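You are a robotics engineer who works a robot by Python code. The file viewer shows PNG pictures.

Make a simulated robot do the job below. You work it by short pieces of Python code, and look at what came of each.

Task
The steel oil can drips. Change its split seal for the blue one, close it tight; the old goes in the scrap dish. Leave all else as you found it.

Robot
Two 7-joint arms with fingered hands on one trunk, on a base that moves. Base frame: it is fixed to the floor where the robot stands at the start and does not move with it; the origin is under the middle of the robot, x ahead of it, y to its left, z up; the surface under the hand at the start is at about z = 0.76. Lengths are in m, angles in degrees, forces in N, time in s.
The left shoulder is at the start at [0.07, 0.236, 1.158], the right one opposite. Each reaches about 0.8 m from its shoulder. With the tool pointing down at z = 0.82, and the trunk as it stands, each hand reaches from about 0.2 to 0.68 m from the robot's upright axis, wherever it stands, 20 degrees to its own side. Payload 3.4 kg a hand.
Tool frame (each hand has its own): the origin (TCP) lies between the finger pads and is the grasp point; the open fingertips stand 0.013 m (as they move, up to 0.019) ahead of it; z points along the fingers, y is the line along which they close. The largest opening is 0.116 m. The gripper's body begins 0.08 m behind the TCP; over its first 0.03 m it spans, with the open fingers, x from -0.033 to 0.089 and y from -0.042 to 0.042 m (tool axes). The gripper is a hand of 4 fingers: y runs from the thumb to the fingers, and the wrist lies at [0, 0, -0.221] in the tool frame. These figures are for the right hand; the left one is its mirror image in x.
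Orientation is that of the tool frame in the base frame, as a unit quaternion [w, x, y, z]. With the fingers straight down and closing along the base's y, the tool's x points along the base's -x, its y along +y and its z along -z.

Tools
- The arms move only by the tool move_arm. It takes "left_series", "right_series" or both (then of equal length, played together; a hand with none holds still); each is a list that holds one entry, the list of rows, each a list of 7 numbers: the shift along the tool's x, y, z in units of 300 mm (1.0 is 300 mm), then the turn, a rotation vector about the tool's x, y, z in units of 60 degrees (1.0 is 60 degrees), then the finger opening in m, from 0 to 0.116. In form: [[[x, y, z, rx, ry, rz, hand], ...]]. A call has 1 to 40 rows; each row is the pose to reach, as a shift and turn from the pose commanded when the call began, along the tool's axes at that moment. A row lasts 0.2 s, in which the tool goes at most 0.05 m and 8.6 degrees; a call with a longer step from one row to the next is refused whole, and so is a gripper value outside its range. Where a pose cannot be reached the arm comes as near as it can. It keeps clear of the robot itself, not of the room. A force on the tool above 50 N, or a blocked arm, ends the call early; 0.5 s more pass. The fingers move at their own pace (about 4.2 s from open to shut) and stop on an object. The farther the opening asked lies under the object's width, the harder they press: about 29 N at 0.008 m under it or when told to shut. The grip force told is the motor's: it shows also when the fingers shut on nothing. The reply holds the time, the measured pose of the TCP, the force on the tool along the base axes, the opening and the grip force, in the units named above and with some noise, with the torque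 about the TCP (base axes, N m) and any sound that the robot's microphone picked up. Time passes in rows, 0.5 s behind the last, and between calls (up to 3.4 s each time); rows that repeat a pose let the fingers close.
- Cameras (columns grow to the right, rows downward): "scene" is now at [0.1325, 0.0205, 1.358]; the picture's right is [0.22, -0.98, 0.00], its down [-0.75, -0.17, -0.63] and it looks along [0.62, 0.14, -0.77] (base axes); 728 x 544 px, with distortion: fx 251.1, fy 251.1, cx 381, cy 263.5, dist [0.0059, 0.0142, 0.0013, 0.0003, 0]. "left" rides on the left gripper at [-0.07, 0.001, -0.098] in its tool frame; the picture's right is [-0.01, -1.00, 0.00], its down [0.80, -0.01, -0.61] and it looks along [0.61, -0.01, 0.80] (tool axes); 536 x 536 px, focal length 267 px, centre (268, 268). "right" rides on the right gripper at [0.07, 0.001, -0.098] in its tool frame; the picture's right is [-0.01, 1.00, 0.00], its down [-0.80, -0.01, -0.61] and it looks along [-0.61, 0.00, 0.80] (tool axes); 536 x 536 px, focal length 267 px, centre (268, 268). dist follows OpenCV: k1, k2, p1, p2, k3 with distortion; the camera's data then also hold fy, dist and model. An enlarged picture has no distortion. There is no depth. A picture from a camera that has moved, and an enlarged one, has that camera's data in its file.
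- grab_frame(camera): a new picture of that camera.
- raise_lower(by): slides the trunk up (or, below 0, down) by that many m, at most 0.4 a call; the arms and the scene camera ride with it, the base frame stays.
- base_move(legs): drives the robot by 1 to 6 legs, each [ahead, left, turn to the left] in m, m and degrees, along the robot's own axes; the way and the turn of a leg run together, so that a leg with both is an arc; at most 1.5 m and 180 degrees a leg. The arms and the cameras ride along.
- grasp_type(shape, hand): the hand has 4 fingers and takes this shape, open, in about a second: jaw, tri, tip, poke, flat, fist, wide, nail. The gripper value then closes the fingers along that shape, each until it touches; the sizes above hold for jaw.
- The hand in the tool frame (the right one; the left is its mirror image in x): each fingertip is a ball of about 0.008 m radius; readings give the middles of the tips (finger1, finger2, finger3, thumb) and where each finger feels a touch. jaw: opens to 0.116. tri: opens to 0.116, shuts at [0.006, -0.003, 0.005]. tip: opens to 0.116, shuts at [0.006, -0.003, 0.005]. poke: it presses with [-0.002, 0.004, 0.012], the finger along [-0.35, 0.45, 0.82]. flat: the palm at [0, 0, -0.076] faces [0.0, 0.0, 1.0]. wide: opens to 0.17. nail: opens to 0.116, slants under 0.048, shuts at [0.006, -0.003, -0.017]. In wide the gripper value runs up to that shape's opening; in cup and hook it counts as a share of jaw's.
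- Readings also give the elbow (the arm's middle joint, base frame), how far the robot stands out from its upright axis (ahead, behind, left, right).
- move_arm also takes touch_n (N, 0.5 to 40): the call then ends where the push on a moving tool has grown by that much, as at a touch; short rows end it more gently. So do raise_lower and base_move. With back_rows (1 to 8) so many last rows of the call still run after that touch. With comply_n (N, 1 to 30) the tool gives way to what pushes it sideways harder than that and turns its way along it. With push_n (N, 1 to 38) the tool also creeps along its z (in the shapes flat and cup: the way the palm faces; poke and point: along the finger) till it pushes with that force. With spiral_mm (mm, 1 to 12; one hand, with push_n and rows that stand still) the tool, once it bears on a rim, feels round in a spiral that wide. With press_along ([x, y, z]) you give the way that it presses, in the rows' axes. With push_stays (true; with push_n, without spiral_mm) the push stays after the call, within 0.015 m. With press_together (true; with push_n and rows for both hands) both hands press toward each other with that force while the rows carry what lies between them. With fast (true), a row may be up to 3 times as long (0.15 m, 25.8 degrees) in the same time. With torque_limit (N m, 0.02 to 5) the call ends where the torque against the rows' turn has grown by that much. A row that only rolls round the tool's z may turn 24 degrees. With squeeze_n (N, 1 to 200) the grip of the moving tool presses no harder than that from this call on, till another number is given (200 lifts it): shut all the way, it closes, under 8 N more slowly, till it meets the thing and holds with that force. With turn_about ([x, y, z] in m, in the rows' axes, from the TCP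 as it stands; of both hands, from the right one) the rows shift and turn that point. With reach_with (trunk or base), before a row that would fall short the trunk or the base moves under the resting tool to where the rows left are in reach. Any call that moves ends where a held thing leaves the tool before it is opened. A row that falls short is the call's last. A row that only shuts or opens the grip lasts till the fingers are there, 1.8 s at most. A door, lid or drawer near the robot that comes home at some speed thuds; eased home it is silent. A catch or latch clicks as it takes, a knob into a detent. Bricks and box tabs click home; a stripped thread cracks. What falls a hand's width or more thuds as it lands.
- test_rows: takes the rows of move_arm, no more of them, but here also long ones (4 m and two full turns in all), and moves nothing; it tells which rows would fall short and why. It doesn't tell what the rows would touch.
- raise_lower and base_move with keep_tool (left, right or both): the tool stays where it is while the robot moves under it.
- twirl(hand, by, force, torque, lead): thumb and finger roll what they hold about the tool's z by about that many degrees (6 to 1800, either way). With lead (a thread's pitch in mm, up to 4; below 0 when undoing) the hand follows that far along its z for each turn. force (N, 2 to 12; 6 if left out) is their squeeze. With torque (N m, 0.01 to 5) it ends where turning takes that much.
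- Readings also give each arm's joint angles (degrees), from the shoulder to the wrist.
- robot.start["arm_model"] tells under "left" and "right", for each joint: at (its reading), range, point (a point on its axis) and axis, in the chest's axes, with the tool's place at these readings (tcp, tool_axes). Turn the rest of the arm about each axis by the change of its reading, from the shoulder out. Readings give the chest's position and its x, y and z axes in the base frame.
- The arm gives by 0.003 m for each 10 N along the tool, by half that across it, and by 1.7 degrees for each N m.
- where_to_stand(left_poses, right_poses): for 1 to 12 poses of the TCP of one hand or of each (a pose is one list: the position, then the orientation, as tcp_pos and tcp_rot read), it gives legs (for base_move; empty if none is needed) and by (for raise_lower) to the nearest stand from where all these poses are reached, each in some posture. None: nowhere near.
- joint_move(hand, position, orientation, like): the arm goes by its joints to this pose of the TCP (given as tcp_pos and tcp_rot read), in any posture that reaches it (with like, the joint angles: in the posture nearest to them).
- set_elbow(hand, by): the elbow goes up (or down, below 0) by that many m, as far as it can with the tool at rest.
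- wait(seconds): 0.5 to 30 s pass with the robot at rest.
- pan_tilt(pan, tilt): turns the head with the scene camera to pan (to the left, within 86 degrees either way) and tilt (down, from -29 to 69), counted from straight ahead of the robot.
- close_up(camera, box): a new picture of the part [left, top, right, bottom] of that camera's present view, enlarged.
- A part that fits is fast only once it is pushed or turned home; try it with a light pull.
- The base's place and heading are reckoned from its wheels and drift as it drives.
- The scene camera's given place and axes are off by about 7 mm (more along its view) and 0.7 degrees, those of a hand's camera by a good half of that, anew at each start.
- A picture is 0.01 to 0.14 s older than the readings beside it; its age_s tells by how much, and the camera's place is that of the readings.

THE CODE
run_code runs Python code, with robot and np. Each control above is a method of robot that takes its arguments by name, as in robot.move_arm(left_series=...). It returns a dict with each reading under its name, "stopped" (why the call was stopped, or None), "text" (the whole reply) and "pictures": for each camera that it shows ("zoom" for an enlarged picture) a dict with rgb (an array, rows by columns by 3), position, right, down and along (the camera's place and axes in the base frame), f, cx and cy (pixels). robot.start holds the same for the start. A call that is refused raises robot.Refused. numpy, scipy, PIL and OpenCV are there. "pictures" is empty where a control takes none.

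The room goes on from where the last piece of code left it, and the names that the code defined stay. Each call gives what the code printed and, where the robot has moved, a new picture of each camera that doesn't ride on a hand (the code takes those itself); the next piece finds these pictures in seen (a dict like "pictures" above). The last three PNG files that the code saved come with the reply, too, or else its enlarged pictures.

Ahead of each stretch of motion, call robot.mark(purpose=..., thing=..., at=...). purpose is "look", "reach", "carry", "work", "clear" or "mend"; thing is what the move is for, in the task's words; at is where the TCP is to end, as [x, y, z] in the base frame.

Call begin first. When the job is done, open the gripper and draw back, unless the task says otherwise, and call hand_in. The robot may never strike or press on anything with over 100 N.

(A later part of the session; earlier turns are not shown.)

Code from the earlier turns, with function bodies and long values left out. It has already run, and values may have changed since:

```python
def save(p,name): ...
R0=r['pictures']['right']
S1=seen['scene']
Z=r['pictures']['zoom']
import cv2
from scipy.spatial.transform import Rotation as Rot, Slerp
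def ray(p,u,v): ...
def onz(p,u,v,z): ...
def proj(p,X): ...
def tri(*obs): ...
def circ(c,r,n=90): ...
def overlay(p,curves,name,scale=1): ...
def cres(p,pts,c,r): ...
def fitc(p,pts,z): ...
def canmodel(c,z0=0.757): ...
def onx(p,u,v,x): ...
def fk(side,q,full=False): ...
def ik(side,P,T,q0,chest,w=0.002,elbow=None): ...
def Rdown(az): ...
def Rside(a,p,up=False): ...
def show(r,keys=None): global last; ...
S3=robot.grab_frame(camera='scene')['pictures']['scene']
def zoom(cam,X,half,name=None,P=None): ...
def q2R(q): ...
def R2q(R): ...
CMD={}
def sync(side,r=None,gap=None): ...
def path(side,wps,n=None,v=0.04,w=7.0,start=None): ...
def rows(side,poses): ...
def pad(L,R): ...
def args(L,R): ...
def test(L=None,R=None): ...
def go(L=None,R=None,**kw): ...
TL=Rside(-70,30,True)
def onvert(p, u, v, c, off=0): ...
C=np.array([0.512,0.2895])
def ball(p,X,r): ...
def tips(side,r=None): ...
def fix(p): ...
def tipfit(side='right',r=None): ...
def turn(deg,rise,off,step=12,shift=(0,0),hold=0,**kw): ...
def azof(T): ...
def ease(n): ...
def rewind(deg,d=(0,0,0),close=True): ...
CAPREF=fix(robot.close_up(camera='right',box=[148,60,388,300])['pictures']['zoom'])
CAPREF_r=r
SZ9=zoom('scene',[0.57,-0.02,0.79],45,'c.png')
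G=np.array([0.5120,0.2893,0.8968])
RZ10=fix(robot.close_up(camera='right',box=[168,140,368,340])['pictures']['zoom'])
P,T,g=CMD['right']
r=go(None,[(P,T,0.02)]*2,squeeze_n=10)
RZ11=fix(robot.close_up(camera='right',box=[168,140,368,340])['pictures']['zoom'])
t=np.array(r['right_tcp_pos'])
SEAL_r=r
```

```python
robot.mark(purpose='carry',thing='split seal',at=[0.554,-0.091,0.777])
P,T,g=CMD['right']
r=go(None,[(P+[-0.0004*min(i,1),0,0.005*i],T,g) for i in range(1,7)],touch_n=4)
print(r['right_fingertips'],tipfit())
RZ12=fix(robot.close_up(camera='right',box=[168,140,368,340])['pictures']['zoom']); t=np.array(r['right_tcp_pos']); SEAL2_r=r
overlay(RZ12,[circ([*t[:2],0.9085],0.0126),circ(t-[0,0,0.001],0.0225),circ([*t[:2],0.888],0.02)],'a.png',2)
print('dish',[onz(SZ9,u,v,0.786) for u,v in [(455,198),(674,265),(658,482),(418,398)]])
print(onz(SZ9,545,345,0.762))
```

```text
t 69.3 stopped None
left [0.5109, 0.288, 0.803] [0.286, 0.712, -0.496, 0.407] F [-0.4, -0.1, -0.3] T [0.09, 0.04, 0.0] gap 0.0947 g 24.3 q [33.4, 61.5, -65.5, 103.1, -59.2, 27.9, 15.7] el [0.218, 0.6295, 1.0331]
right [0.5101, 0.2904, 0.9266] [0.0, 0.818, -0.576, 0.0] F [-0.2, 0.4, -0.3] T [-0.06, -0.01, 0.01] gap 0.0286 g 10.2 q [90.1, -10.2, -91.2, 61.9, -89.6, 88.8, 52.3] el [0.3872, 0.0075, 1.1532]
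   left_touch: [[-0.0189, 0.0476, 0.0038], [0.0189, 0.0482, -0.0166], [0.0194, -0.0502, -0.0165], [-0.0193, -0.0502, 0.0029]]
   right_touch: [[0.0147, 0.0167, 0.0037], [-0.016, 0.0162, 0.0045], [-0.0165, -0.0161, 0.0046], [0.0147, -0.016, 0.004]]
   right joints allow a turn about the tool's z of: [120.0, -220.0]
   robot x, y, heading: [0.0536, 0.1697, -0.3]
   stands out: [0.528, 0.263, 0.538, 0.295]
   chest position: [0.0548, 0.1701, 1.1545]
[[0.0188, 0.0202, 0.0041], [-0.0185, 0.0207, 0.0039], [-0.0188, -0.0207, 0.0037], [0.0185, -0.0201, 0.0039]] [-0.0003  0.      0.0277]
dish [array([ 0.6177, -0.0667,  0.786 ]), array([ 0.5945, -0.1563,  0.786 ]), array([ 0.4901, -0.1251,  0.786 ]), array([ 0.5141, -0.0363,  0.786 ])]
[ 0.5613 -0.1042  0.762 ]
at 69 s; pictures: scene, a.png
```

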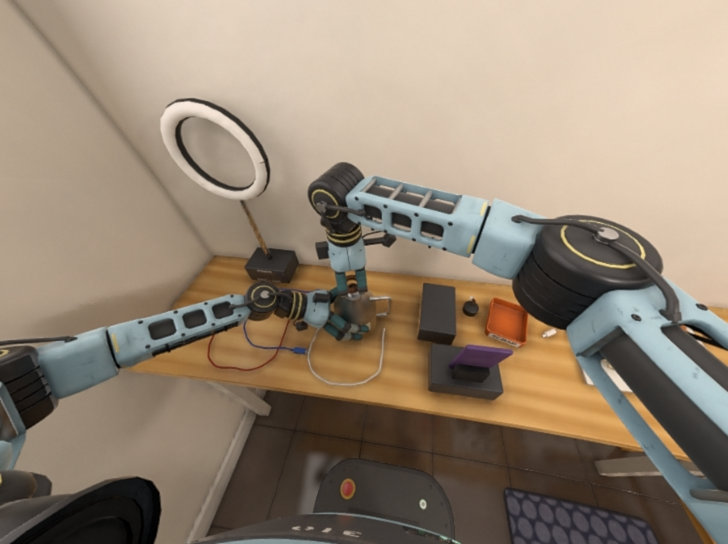

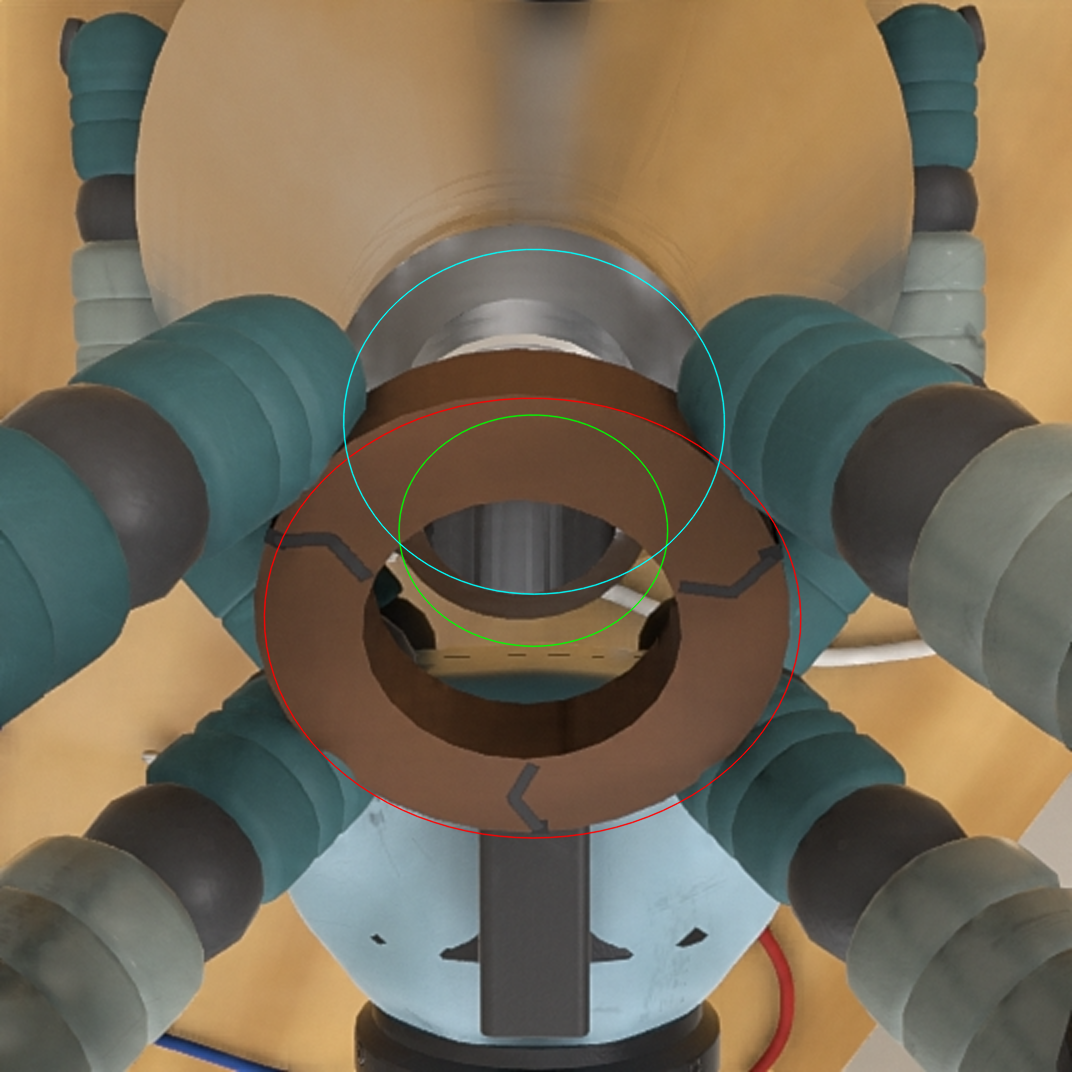

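```python
sync('right'); sync('left')
DC=np.array([0.554,-0.095])
Rp=path('right',[([0.54,0.10,0.925],Rdown(-88),0.02),([0.553,-0.08,0.885],Rdown(-104),0.02),([*DC,0.815],Rdown(-106),0.02)],n=15)
P,T,g=CMD['left']
Lp=[(P,T,0.116)]*3+path('left',[(P-0.09*T[:,2],T,0.116),([0.465,0.40,1.04],TL,0.116)],n=12,start=(P,T,0.116))
test(Lp,Rp)
r=go(Lp,Rp)
p=fix(robot.grab_frame(camera='right')['pictures']['right']); t=np.array(r['right_tcp_pos'])
overlay(p,[circ([*t[:2],0.762],0.0225),circ([*t[:2],0.786],0.04)],'a.png',2)
SZ10=zoom('scene',[*C,0.87],40,'b.png')
```

```text
every row is in reach
left fingertips at the last pose, as now bent (base frame): [[0.413, 0.386, 1.021], [0.419, 0.369, 1.054], [0.522, 0.407, 1.055], [0.514, 0.423, 1.021]]
right fingertips at the last pose, as now bent (base frame): [[0.531, -0.108, 0.812], [0.541, -0.071, 0.812], [0.581, -0.083, 0.812], [0.57, -0.119, 0.813]]
t 73.5 stopped None
left [0.4621, 0.4013, 1.0401] [0.287, 0.708, -0.498, 0.411] F [-0.3, 0.2, 0.7] T [-0.02, 0.02, -0.02] gap 0.1159 g 0.1 q [36.5, 104.4, -43.2, 123.5, -24.2, 46.9, 13.1] el [0.1107, 0.674, 1.2079]
right [0.5555, -0.093, 0.817] [0.001, -0.605, 0.796, -0.001] F [0.5, -0.8, 0.2] T [-0.01, -0.01, -0.01] gap 0.0286 g 9.7 q [80.3, 51.3, -97.2, 90.8, -96.7, 75.1, 56.3] el [0.3112, -0.2602, 1.1181]
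   right_touch: [[0.0157, 0.0156, 0.0041], [-0.0161, 0.0166, 0.0043], [-0.0159, -0.0156, 0.0037], [0.0152, -0.0162, 0.0027]]
   left joints allow a turn about the tool's z of: [190.0, -210.0]
   right joints allow a turn about the tool's z of: [110.0, -220.0]
   robot x, y, heading: [0.0536, 0.1697, -0.3]
   stands out: [0.568, 0.263, 0.574, 0.499]
   chest position: [0.054, 0.1697, 1.1555]
at 73 s; pictures: scene, a.png, b.png
```

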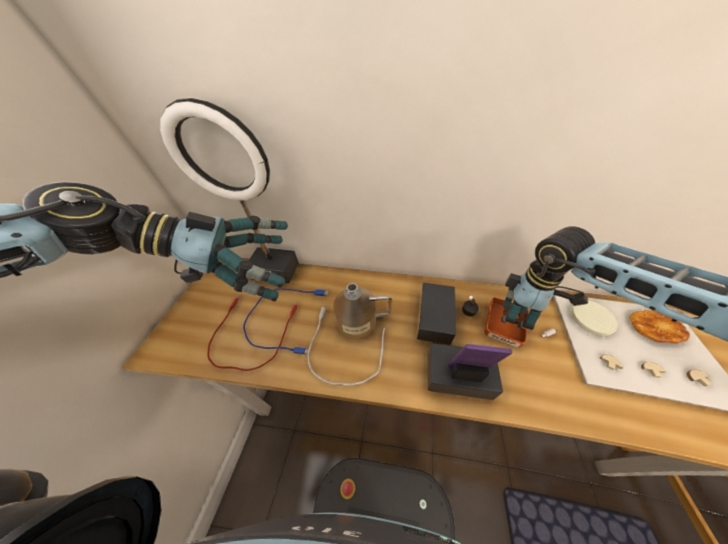

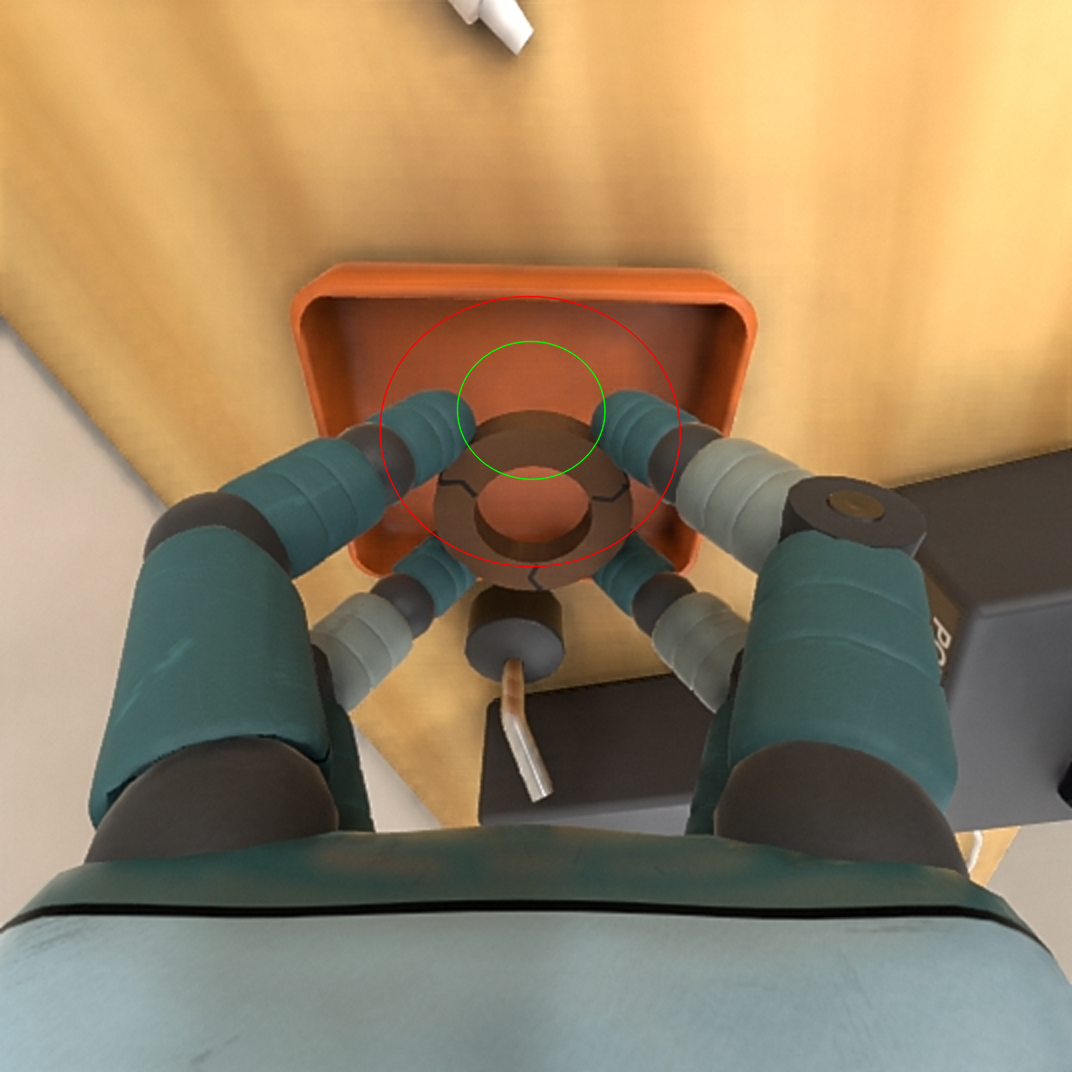

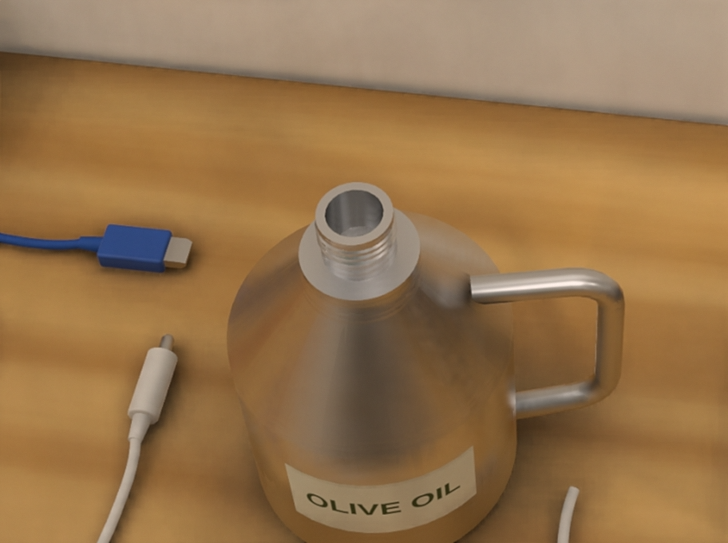

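```python
sync('right'); P,T,g=CMD['right']
r=go(None,[(np.array([0.555,-0.093,z]),T,g) for z in (0.809,0.801,0.794,0.788,0.783,0.780)],touch_n=3)
P,T,g=CMD['right']
robot.mark(purpose='clear',thing='split seal',at=[0.55,-0.10,0.90])
r=go(None,[(P,T,0.039)]+path('right',[(P+[0,0,0.05],T,0.039),([0.55,-0.10,0.90],Rdown(-115),0.05)],n=4,start=(P,T,0.039)))
z=zoom('scene',[0.56,-0.07,0.77],35,'a.png')
robot.mark(purpose='look',thing='blue seal',at=[0.55,-0.10,0.90])
r=robot.pan_tilt(pan=-35,tilt=45); last=r
S5=robot.grab_frame(camera='scene')['pictures']['scene']
BZ2=zoom('scene',[0.52,-0.66,0.85],60,'b.png',S5)
```

```text
t 75.5 stopped None
left [0.4622, 0.4014, 1.0399] [0.287, 0.708, -0.498, 0.411] F [0.5, -0.3, -0.4] T [0.0, 0.02, 0.01] gap 0.1159 g 0.0 q [36.5, 104.4, -43.2, 123.5, -24.2, 46.9, 13.1] el [0.1107, 0.674, 1.2079]
right [0.556, -0.0953, 0.7798] [0.001, -0.605, 0.796, -0.001] F [-0.3, 0.5, 0.8] T [0.0, 0.03, 0.01] gap 0.0286 g 10.2 q [76.5, 49.2, -98.2, 86.9, -98.4, 70.9, 55.2] el [0.3124, -0.2534, 1.1054]
   right_touch: [[0.0159, 0.0157, 0.0037], [-0.0157, 0.0176, 0.0044], [-0.0161, -0.0161, 0.0043], [0.0146, -0.0164, 0.0042]]
   right joints allow a turn about the tool's z of: [110.0, -220.0]
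   robot x, y, heading: [0.0536, 0.1697, -0.3]
   stands out: [0.569, 0.263, 0.574, 0.492]
   chest position: [0.0541, 0.1697, 1.1555]
t 77.7 stopped None
left [0.4622, 0.4014, 1.0399] [0.287, 0.707, -0.499, 0.411] F [0.7, -0.5, -0.6] T [-0.02, 0.02, -0.01] gap 0.1159 g 0.0 q [36.6, 104.5, -42.8, 123.4, -24.2, 47.2, 13.5] el [0.1094, 0.6752, 1.2036]
right [0.5535, -0.1028, 0.9019] [-0.003, -0.536, 0.844, -0.002] F [-0.6, -1.9, 0.6] T [0.02, -0.02, 0.01] gap 0.0491 g 0.1 q [90.4, 54.9, -95.4, 95.4, -90.5, 85.1, 65.6] el [0.302, -0.276, 1.1523]
   right joints allow a turn about the tool's z of: [100.0, -230.0]
   robot x, y, heading: [0.0536, 0.1697, -0.3]
   stands out: [0.571, 0.263, 0.573, 0.51]
   chest position: [0.055, 0.1684, 1.1521]
at 79 s; pictures: scene, a.png, b.png
```

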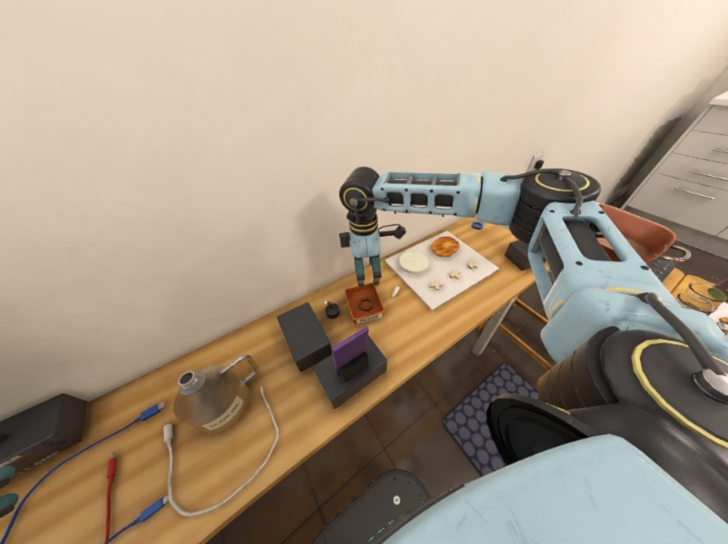

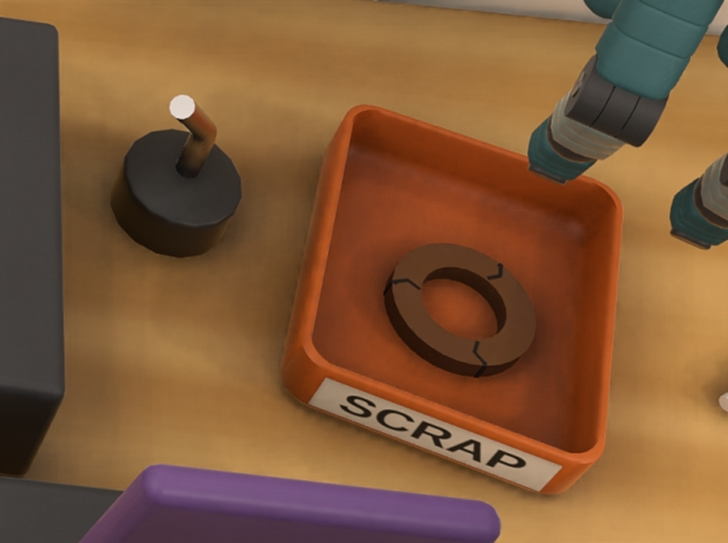

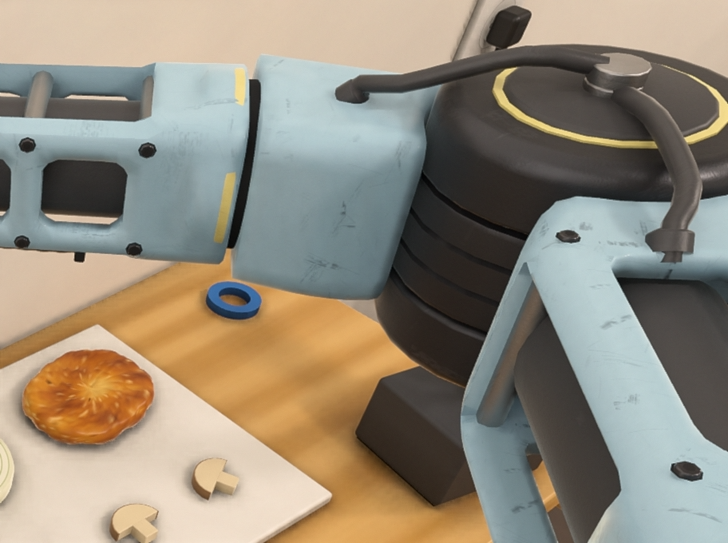

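```python
print('blue',onz(BZ2,233,296,0.7665),tri((BZ2,233,296),(Z,286,214)))
print('micbase',onz(BZ2,356,436,0.758),onz(BZ2,435,504,0.758),[ (onz(BZ2,381,378,z),onz(BZ2,420,366,z)) for z in (0.80,0.81)])
print('corner',tri((BZ2,381,378),(Z,445,316)))
for z in (0.93,0.96,0.99,1.02): print('mictop',onz(Z,620,78,z))
print('table end',onz(BZ2,345,303,0.758),onz(BZ2,553,505,0.758),'board',onz(BZ2,99,324,0.765),onz(BZ2,332,494,0.765),'back',onz(BZ2,100,298,0.758))
for z in (0.76,): print('bottle bottom',onz(S1,612,275,z))
for z in (0.98,1.02,1.06): print('bottle top',onz(S1,669,214,z))
for z in (0.88,0.92): print('pan',onz(S1,475,222,z),onz(S1,545,250,z))
r=robot.close_up(camera='scene',box=[440,250,640,480]); save(r['pictures']['zoom'],'a.png'); FZ=r['pictures']['zoom']
r=robot.close_up(camera='scene',box=[590,190,728,350]); save(r['pictures']['zoom'],'b.png'); TZ=r['pictures']['zoom']
q=np.array(last['right_joint angles'])
for xb,yb in ((0.10,-0.28),(0.12,-0.25),(0.10,-0.33),(0.14,-0.2)):
    ch=np.array([xb,yb,1.155]); print(xb,yb,ik('right',np.array([0.62,-0.654,0.771]),Rdown(-150),q,ch),ik('right',np.array([0.62,-0.654,0.9]),Rdown(-150),q,ch))
```

```text
blue [ 0.6221 -0.6611  0.7665] (array([ 0.6153, -0.6496,  0.7748]), [0.0005, 0.0005])
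micbase [ 0.4531 -0.6056  0.758 ] [ 0.375  -0.5905  0.758 ] [(array([ 0.4628, -0.6262,  0.8   ]), array([ 0.4543, -0.6634,  0.8   ])), (array([ 0.4577, -0.613 ,  0.81  ]), array([ 0.4493, -0.6494,  0.81  ]))]
corner (array([ 0.4503, -0.5928,  0.8255]), [0.0004, 0.0004])
mictop [ 0.4384 -0.7045  0.93  ]
mictop [ 0.4161 -0.6601  0.96  ]
mictop [ 0.3938 -0.6157  0.99  ]
mictop [ 0.3716 -0.5714  1.02  ]
table end [ 0.5648 -0.7451  0.758 ] [ 0.3248 -0.6602  0.758 ] board [ 0.6624 -0.5374  0.765 ] [ 0.4218 -0.5297  0.765 ] back [ 0.6943 -0.5731  0.758 ]
bottle bottom [-0.0212 -0.9821  0.76  ]
bottle top [-0.0162 -1.0011  0.98  ]
bottle top [-0.0027 -0.9036  1.02  ]
bottle top [ 0.0109 -0.806   1.06  ]
pan [ 0.3759 -0.7594  0.88  ] [ 0.1625 -0.7792  0.88  ]
pan [ 0.3544 -0.7018  0.92  ] [ 0.1586 -0.72    0.92  ]
0.1 -0.28 (array([ 76.,  54., -99.,  73., -92.,  68.,  80.]), 0.0, array([ 0.345, -0.722,  1.106])) (array([ 90.,  60., -96.,  82., -89.,  84.,  82.]), 0.0, array([ 0.329, -0.741,  1.151]))
0.12 -0.25 (array([  76.,   60., -100.,   76.,  -92.,   67.,   77.]), 0.0, array([ 0.345, -0.71 ,  1.111])) (array([ 90.,  66., -96.,  85., -90.,  84.,  79.]), 0.0, array([ 0.325, -0.726,  1.151]))
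0.1 -0.33 (array([ 76.,  50., -99.,  77., -94.,  69.,  88.]), 0.0, array([ 0.357, -0.761,  1.104])) (array([ 90.,  56., -95.,  86., -90.,  84.,  90.]), 0.0, array([ 0.344, -0.779,  1.151]))
0.14 -0.2 (array([  76.,   65., -101.,   75.,  -90.,   66.,   70.]), 0.0, array([ 0.342, -0.675,  1.116])) (array([ 90.,  72., -96.,  84., -90.,  84.,  72.]), 0.0, array([ 0.319, -0.69 ,  1.151]))
at 79 s; pictures: a.png, b.png
```

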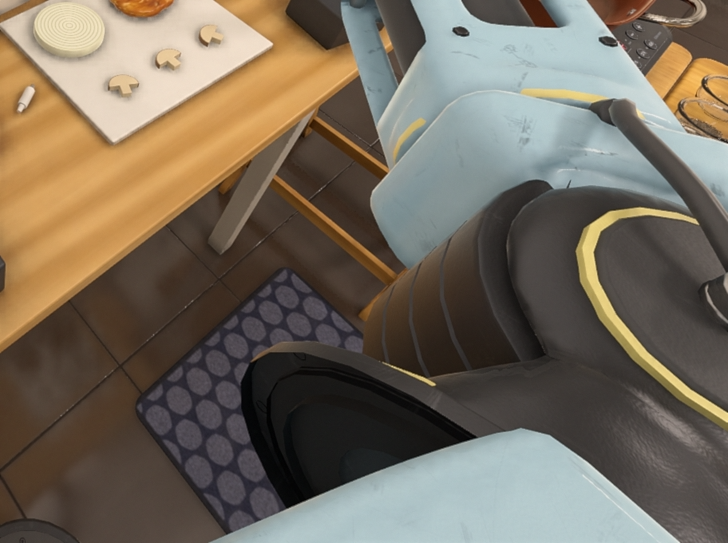

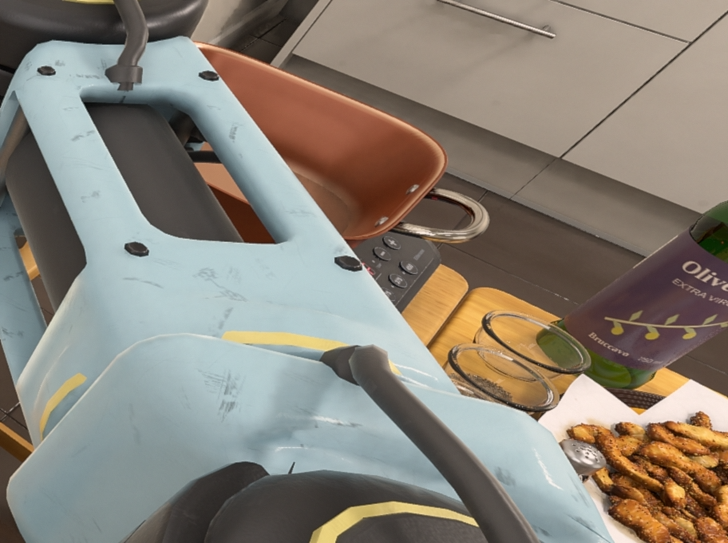

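```python
print('mat',onz(FZ,136,405,0.005),onz(FZ,285,266,0.005),onz(FZ,203,543,0.005))
for z in (0.15,0.25): print('base',[onz(S3,u,v,z)-[0.0536,0.1697,0] for u,v in [(312,512),(453,520),(380,460)]])
for xb,yb in ((0.15,-0.07),(0.14,-0.08)):
    ch=np.array([xb,yb,1.155]); print(xb,yb,ik('right',np.array([0.621,-0.657,0.771]),Rdown(180),q,ch),ik('right',np.array([0.621,-0.657,0.89]),Rdown(180),q,ch))
sync('right')
Rp=path('right',[([0.515,-0.39,0.90],Rdown(-178),0.05)]); print(len(Rp)); test(None,Rp)
```

```text
mat [ 0.2707 -0.3001  0.005 ] [ 0.2744 -0.7797  0.005 ] [ 0.0546 -0.2459  0.005 ]
base [array([0.0571, 0.2372, 0.15  ]), array([ 0.1042, -0.2356,  0.15  ]), array([0.2206, 0.0269, 0.15  ])]
base [array([0.0635, 0.2186, 0.25  ]), array([ 0.1067, -0.2152,  0.25  ]), array([0.2135, 0.0257, 0.25  ])]
0.15 -0.07 (array([ 71.,  62., -96.,  43., -80.,  68.,  70.]), 0.0, array([ 0.364, -0.535,  1.101])) (array([ 88.,  71., -96.,  57., -86.,  83.,  76.]), 0.0, array([ 0.335, -0.557,  1.147]))
0.14 -0.08 (array([ 71.,  60., -95.,  43., -80.,  68.,  71.]), 0.0, array([ 0.361, -0.54 ,  1.099])) (array([ 88.,  69., -96.,  56., -86.,  83.,  77.]), 0.0, array([ 0.333, -0.563,  1.146]))
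11
every row is in reach
right fingertips at the last pose, as now bent (base frame): [[0.491, -0.357, 0.892], [0.529, -0.356, 0.893], [0.531, -0.422, 0.893], [0.493, -0.423, 0.892]]
at 79 s; pictures: scene
```

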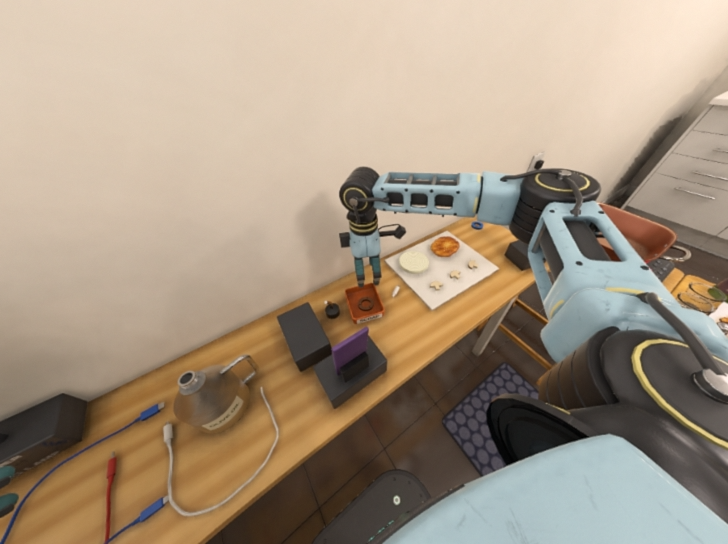

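```python
robot.mark(purpose='reach',thing='blue seal',at=[0.621,-0.657,0.771])
r=go(None,Rp)
S6=robot.grab_frame(camera='scene')['pictures']['scene']
MZ=zoom('scene',[0.5,-0.64,0.86],60,'a.png',S6)
print(r['stands out'],r['right_elbow'])
if r['right_elbow'][2]>1.10 and r['stands out'][0]<0.53:
    r=robot.base_move(legs=[[0.087,-0.26,0]]); show(r)
    S7=robot.grab_frame(camera='scene')['pictures']['scene']
    MZ2=zoom('scene',[0.5,-0.64,0.86],80,'b.png',S7)
    RB=fix(robot.grab_frame(camera='right')['pictures']['right']); save(RB,'c.png')
```

```text
t 82.0 stopped None
left [0.4631, 0.3993, 1.041] [0.287, 0.707, -0.499, 0.411] F [0.0, 0.1, 0.2] T [0.0, 0.0, -0.01] gap 0.1159 g 0.0 q [36.4, 104.3, -43.1, 123.4, -24.3, 46.9, 13.2] el [0.1109, 0.6781, 1.2059]
right [0.5119, -0.3906, 0.8969] [0.001, -0.017, 1.0, -0.001] F [-0.1, -0.3, -0.3] T [0.04, 0.02, 0.01] gap 0.0491 g 0.1 q [87.1, 76.7, -92.8, 70.4, -88.8, 84.3, 81.6] el [0.2115, -0.3258, 1.1509]
   right joints allow a turn about the tool's z of: [90.0, -250.0]
   robot x, y, heading: [0.0536, 0.1697, -0.3]
   stands out: [0.499, 0.263, 0.573, 0.623]
   chest position: [0.0546, 0.1693, 1.1557]
[0.499, 0.263, 0.573, 0.623] [0.2115, -0.3258, 1.1509]
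t 83.8 stopped None
left [0.5534, 0.1268, 1.0414] [0.288, 0.705, -0.503, 0.408] F [2.0, -1.1, -0.1] T [0.05, -0.03, 0.0] gap 0.1159 g 0.1 q [36.7, 104.6, -43.5, 123.3, -23.8, 47.1, 12.5] el [0.2024, 0.4102, 1.2096]
right [0.5932, -0.6633, 0.8972] [0.002, -0.009, 1.0, 0.002] F [-0.2, -0.1, -1.0] T [0.01, -0.02, -0.01] gap 0.0491 g 0.0 q [87.1, 77.2, -92.7, 71.2, -88.8, 84.2, 82.2] el [0.2908, -0.5947, 1.1476]
   robot x, y, heading: [0.1404, -0.0981, -0.8]
   stands out: [0.499, 0.263, 0.567, 0.626]
   chest position: [0.1432, -0.1022, 1.1557]
at 84 s; pictures: scene, a.png, b.png, c.png
```

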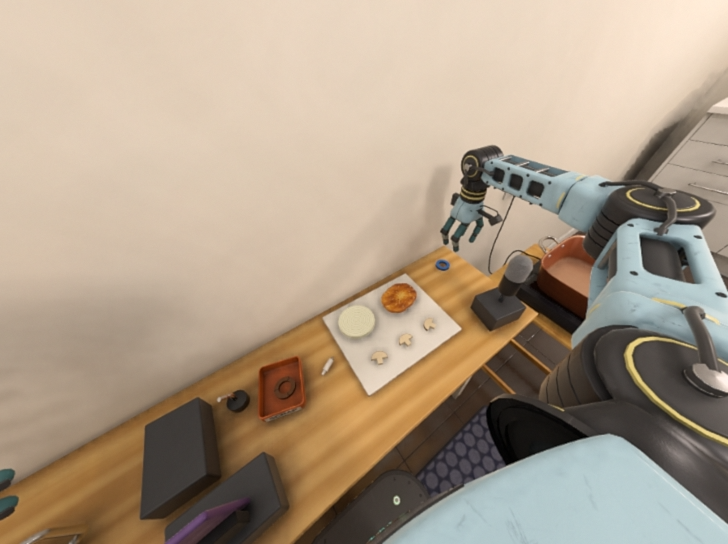

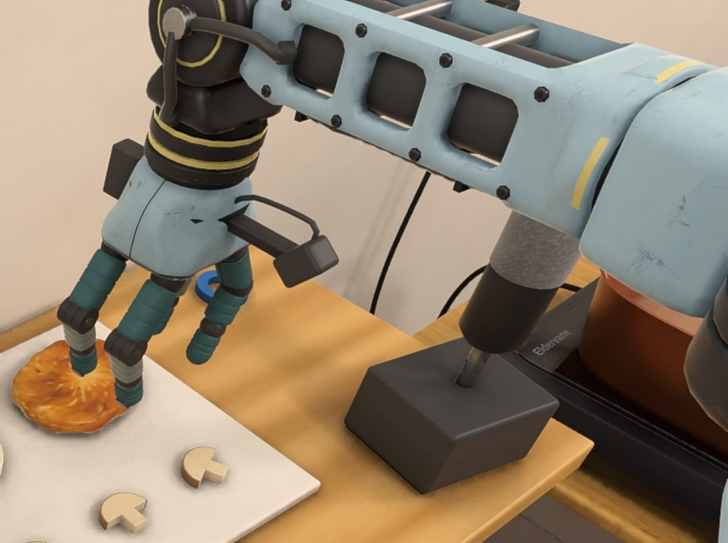

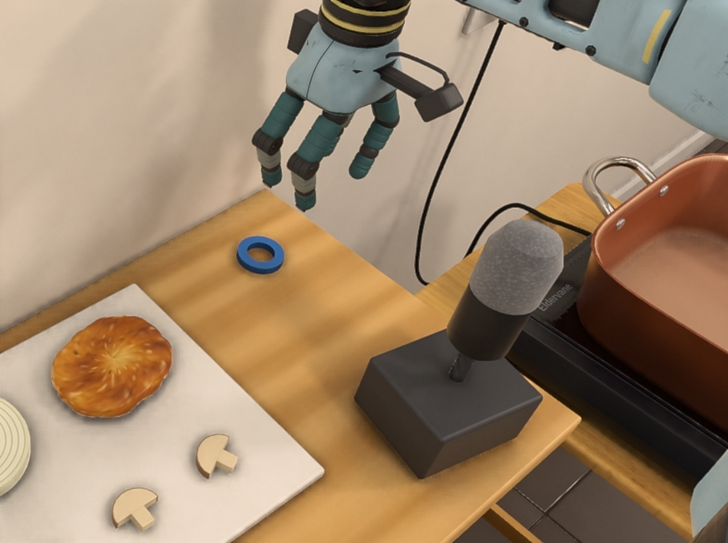

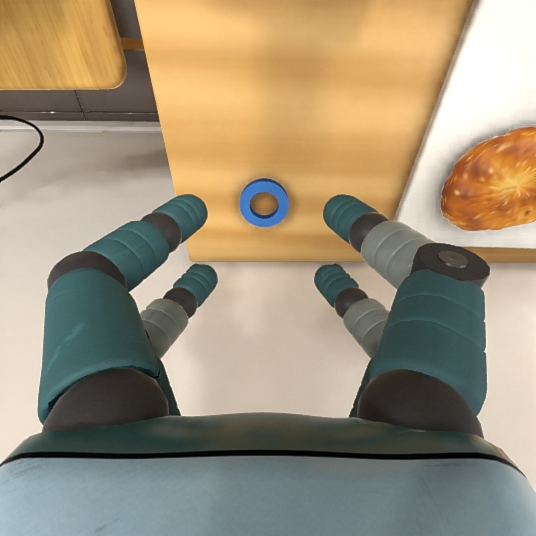

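```python
print('mic top',tri((MZ2,530,240),(Z,620,78)),'stem',tri((MZ2,457,377),(MZ,465,382)))
BZ3=fix(robot.close_up(camera='right',box=[215,153,315,253])['pictures']['zoom'])
def bluefit(p,z,thr=None):
    im=p['rgb'].astype(int); m=((im[...,2]-im[...,0])>45).astype(np.uint8)
    n,lab,st,_=cv2.connectedComponentsWithStats(m); k=1+np.argmax(st[1:,4]); m=lab==k
    B=cv2.GaussianBlur(im[...,2].astype(np.float32),(0,0),1.2); thr=thr or 0.82*np.median(B[m])
    top=(m&(B>thr)).astype(np.uint8); top=cv2.morphologyEx(top,cv2.MORPH_OPEN,np.ones((3,3)))
    cs,_=cv2.findContours(top,cv2.RETR_CCOMP,cv2.CHAIN_APPROX_NONE); cs=sorted(cs,key=len)[::-1][:2]
    return [fitc(p,[tuple(map(float,x[0])) for x in c[::6]],z) for c in cs]
f=bluefit(BZ3,0.7665); print(f)
print(onz(MZ2,260,251,0.7665))
c=f[0][0]
overlay(BZ3,[circ([c[0],c[1],0.7665],0.0225),circ([c[0],c[1],0.7585],0.0225),circ([c[0],c[1],0.7665],0.0133)],'a.png',2)
print('wall',onz(RB,264,262,0.7585))
```

```text
mic top (array([ 0.4011, -0.6298,  0.9802]), [0.0002, 0.0002]) stem (array([ 0.4045, -0.6479,  0.8155]), [0.0002, 0.0002])
[(array([ 0.6281, -0.6648,  0.0222]), 0.0002), (array([ 0.6281, -0.6647,  0.0134]), 0.0001)]
[ 0.6238 -0.6654  0.7665]
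wall [ 0.6978 -0.665   0.7585]
at 84 s; pictures: a.png
```

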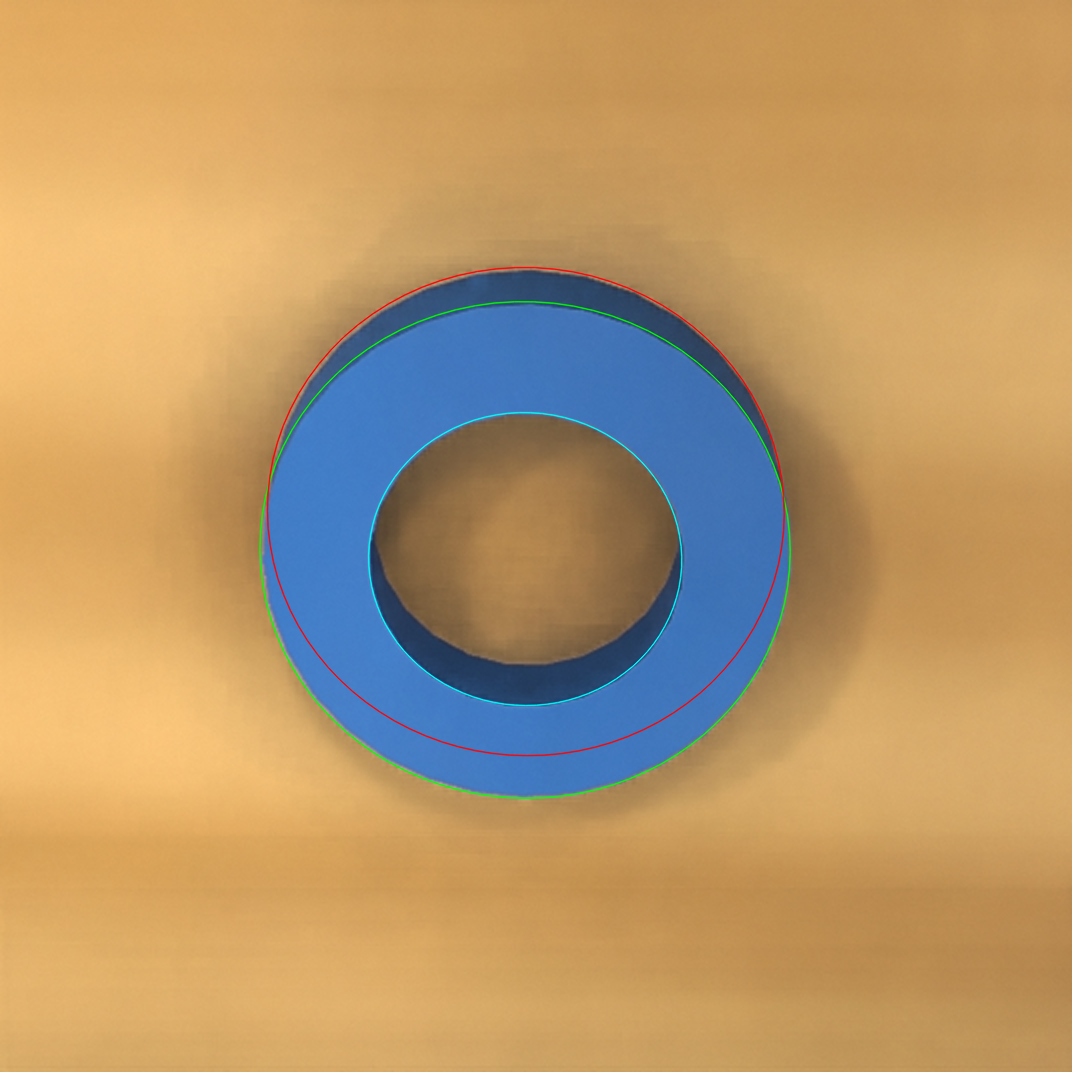

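```python
sync('right'); sync('left')
Rp=path('right',[([0.627,-0.6645,0.792],Rdown(-179),0.046)],n=6); test(None,Rp+[(np.array([0.628,-0.665,0.768]),Rdown(-179),0.046)])
r=go(None,Rp)
BZ4=fix(robot.close_up(camera='right',box=[168,120,368,320])['pictures']['zoom'])
f=bluefit(BZ4,0.7665); print(f); t=np.array(r['right_tcp_pos'])
overlay(BZ4,[circ([*t[:2],0.7665],0.0222),circ([*t[:2],0.7585],0.0222)],'a.png',2)
```

```text
every row is in reach
right fingertips at the last pose, as now bent (base frame): [[0.607, -0.63, 0.763], [0.645, -0.63, 0.764], [0.646, -0.695, 0.764], [0.608, -0.696, 0.764]]
t 85.6 stopped None
left [0.5525, 0.1299, 1.04] [0.288, 0.706, -0.502, 0.409] F [0.0, 0.4, 0.5] T [-0.02, -0.02, 0.0] gap 0.1159 g 0.0 q [36.5, 104.4, -43.1, 123.5, -24.2, 46.9, 13.1] el [0.2059, 0.4093, 1.2083]
right [0.625, -0.6648, 0.7924] [0.003, -0.008, 1.0, 0.001] F [0.4, 0.0, -0.4] T [0.03, -0.02, 0.03] gap 0.0466 g 0.1 q [73.7, 62.2, -94.2, 49.3, -83.2, 70.6, 74.5] el [0.3506, -0.567, 1.1078]
   right joints allow a turn about the tool's z of: [90.0, -240.0]
   robot x, y, heading: [0.1404, -0.0981, -0.8]
   stands out: [0.534, 0.263, 0.573, 0.625]
   chest position: [0.1419, -0.0972, 1.1557]
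[(array([ 0.6273, -0.6599,  0.0221]), 0.002), (array([ 0.6277, -0.6598,  0.0133]), 0.0002)]
at 86 s; pictures: scene, a.png
```

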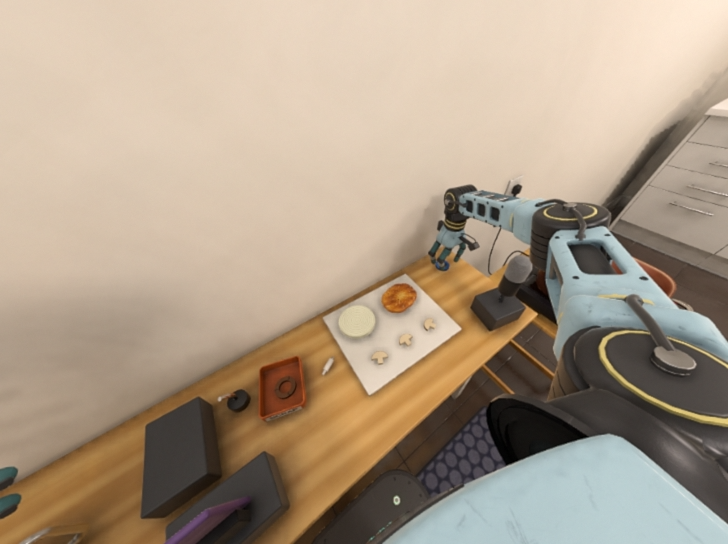

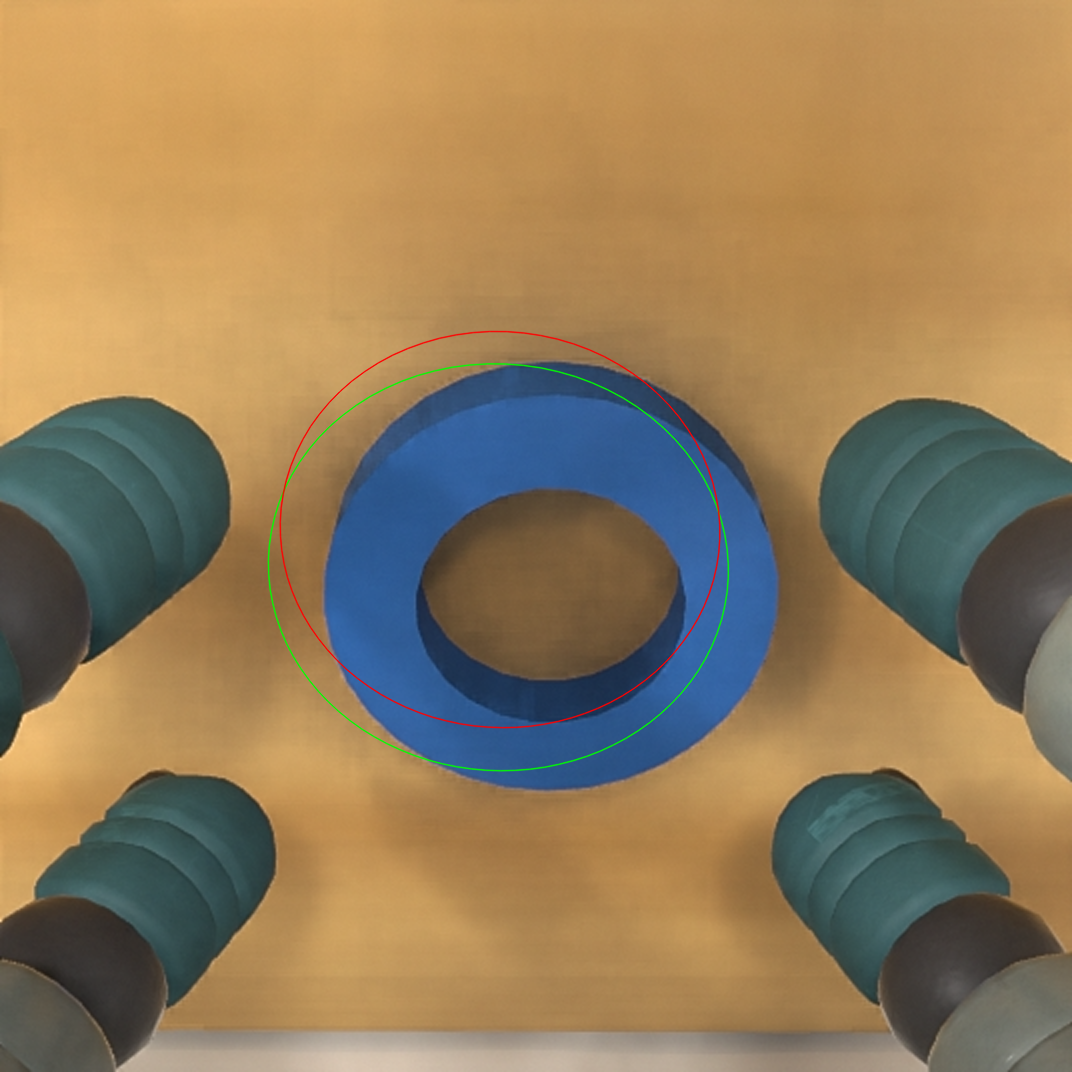

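```python
data=[(RZ11,SEAL_r),(RZ12,SEAL2_r),(CAPREF,CAPREF_r),(BZ4,last),(fix(R0),robot.start)]
Rs=[]
for p,r in data:
    T=q2R(r['right_tcp_rot']); A=T.T@np.c_[p['right'],p['down'],p['along']]; Rs.append(A)
    print(T.T@(p['position']-r['right_tcp_pos']),A[:,2],A[:,0])
CA=Rot.from_matrix(np.array(Rs)).mean().as_matrix(); CP=np.array([0.0695,0.0015,-0.0985])
def intool(p):
    q=dict(p); q['position']=CP.copy(); q['right'],q['down'],q['along']=CA.T; return q
def inworld(p,r=None):
    r=r or last; T=q2R(r['right_tcp_rot']); q=dict(p); q['position']=np.array(r['right_tcp_pos'])+T@CP; q['right'],q['down'],q['along']=(T@CA).T; return q
hole=[(364/2,630/2),(681/2,625/2),(523/2,501/2),(523/2,758/2)]
outer=[(256/2,615/2),(791/2,615/2),(523/2,395/2),(523/2,832/2)]
for z in (-0.001,0.0,0.001,0.002): print(z,fitc(intool(RZ12),hole,z),fitc(intool(RZ12),outer,z))
overlay(intool(BZ4),[ball(intool(BZ4),np.array(X),0.008) for X in last['right_fingertips']],'a.png',2)
```

```text
[ 0.0702  0.0006 -0.0987] [-0.6063 -0.0062  0.7952] [-0.0091  1.      0.0008]
[ 0.0701  0.0011 -0.0973] [-0.6052 -0.0065  0.796 ] [-0.0082  0.9999  0.002 ]
[ 0.0688  0.0013 -0.0983] [-0.6084 -0.0064  0.7937] [-0.0099  1.      0.0003]
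[ 0.068   0.0044 -0.0966] [-0.605  -0.0065  0.7961] [-0.0086  1.      0.0016]
[ 0.0669  0.001  -0.0963] [-0.6075 -0.0065  0.7943] [-0.0097  1.      0.0009]
-0.001 (array([ 0.0002, -0.0004,  0.0132]), 0.0001) (array([ 0.0002, -0.0003,  0.0222]), 0.0001)
0.0 (array([-0.0005, -0.0004,  0.0133]), 0.0001) (array([-0.0005, -0.0003,  0.0224]), 0.0001)
0.001 (array([-0.0012, -0.0004,  0.0135]), 0.0001) (array([-0.0012, -0.0003,  0.0226]), 0.0001)
0.002 (array([-0.0019, -0.0004,  0.0136]), 0.0001) (array([-0.0019, -0.0003,  0.0229]), 0.0001)
at 86 s; pictures: a.png
```

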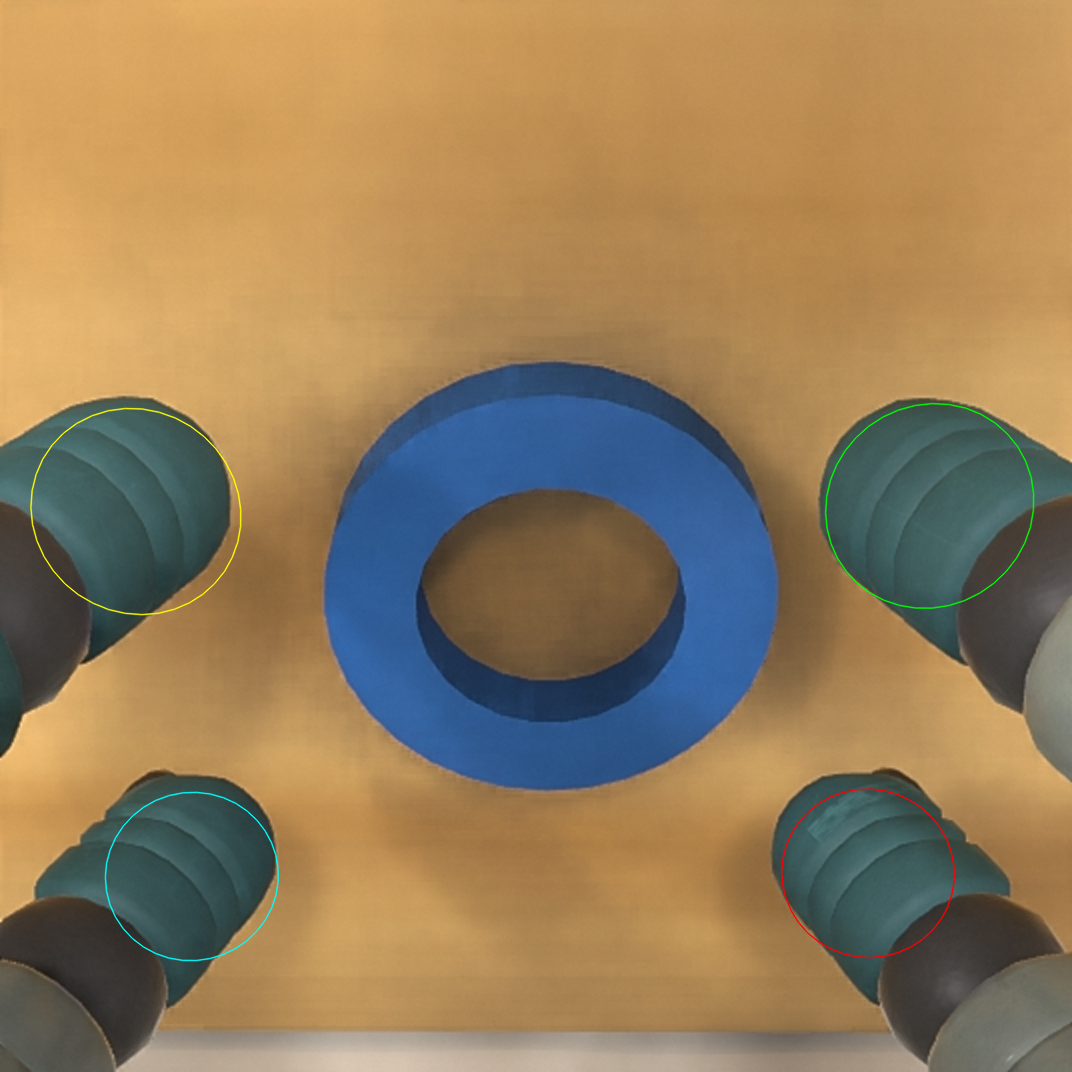

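```python
CP=np.array([0.070,0.002,-0.0985])
for z in (0.024,0.026,0.028): print(z,bluefit(intool(BZ4),z))
f=bluefit(inworld(BZ4),0.7660); print(f); c=f[1][0][:2]
sync('right'); P,T,g=CMD['right']
Rp=[(np.array([*(P[:2]+(c-P[:2])*min(1,i/2)),z]),Rdown(-179),0.046) for i,z in enumerate([0.787,0.782,0.778,0.775,0.773,0.7715,0.770,0.7685,0.767,0.7655],1)]
r=go(None,Rp,touch_n=3)
BZ5=robot.close_up(camera='right',box=[168,140,368,340])['pictures']['zoom']; save(BZ5,'a.png')
for z in (0.003,0.005,0.007): print(z,bluefit(intool(BZ5),z))
print(r['right_fingertips'])
```

```text
0.024 [(array([-0.0005,  0.0024,  0.022 ]), 0.0019), (array([-0.0009,  0.0025,  0.0133]), 0.0002)]
0.026 [(array([-0.0016,  0.0024,  0.0224]), 0.002), (array([-0.0021,  0.0025,  0.0136]), 0.0002)]
0.028 [(array([-0.0028,  0.0024,  0.0228]), 0.002), (array([-0.0032,  0.0025,  0.0138]), 0.0002)]
[(array([ 0.627 , -0.6623,  0.0225]), 0.002), (array([ 0.6274, -0.6622,  0.0136]), 0.0002)]
t 87.5 stopped stopped in row 7 (right hand): the force on the tool changed by as much as was asked; the commanded pose now lies on the row's line, as far along as the tool got
left [0.5527, 0.1299, 1.0398] [0.288, 0.706, -0.502, 0.409] F [1.3, 0.1, -0.1] T [0.0, 0.0, 0.0] gap 0.1159 g 0.2 q [36.5, 104.3, -43.1, 123.4, -24.2, 46.9, 13.2] el [0.2059, 0.4093, 1.2083]
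right [0.6292, -0.6592, 0.7749] [0.0, -0.008, 1.0, -0.002] F [0.4, 0.0, -0.1] T [0.0, 0.0, -0.03] gap 0.0464 g 0.1 q [71.6, 59.1, -94.2, 45.5, -82.8, 69.0, 73.9] el [0.3604, -0.5541, 1.0994]
   right joints allow a turn about the tool's z of: [100.0, -240.0]
   robot x, y, heading: [0.1404, -0.0981, -0.8]
   stands out: [0.54, 0.263, 0.573, 0.621]
   chest position: [0.1421, -0.0971, 1.1557]
   stopped in row 7 (right hand): the force on the tool changed by as much as was asked; the commanded pose now lies on the row's line, as far along as the tool got
0.003 [(array([ 0.0063, -0.0015,  0.0214]), 0.0021), (array([ 0.0059, -0.0014,  0.0128]), 0.0002)]
0.005 [(array([ 0.0051, -0.0015,  0.0218]), 0.0021), (array([ 0.0046, -0.0015,  0.0131]), 0.0002)]
0.007 [(array([ 0.0038, -0.0016,  0.0223]), 0.0022), (array([ 0.0033, -0.0016,  0.0134]), 0.0002)]
[[0.0188, 0.031, 0.0052], [-0.0192, 0.032, 0.005], [-0.0189, -0.0321, 0.0048], [0.0189, -0.0306, 0.0048]]
at 87 s; pictures: scene, a.png
```

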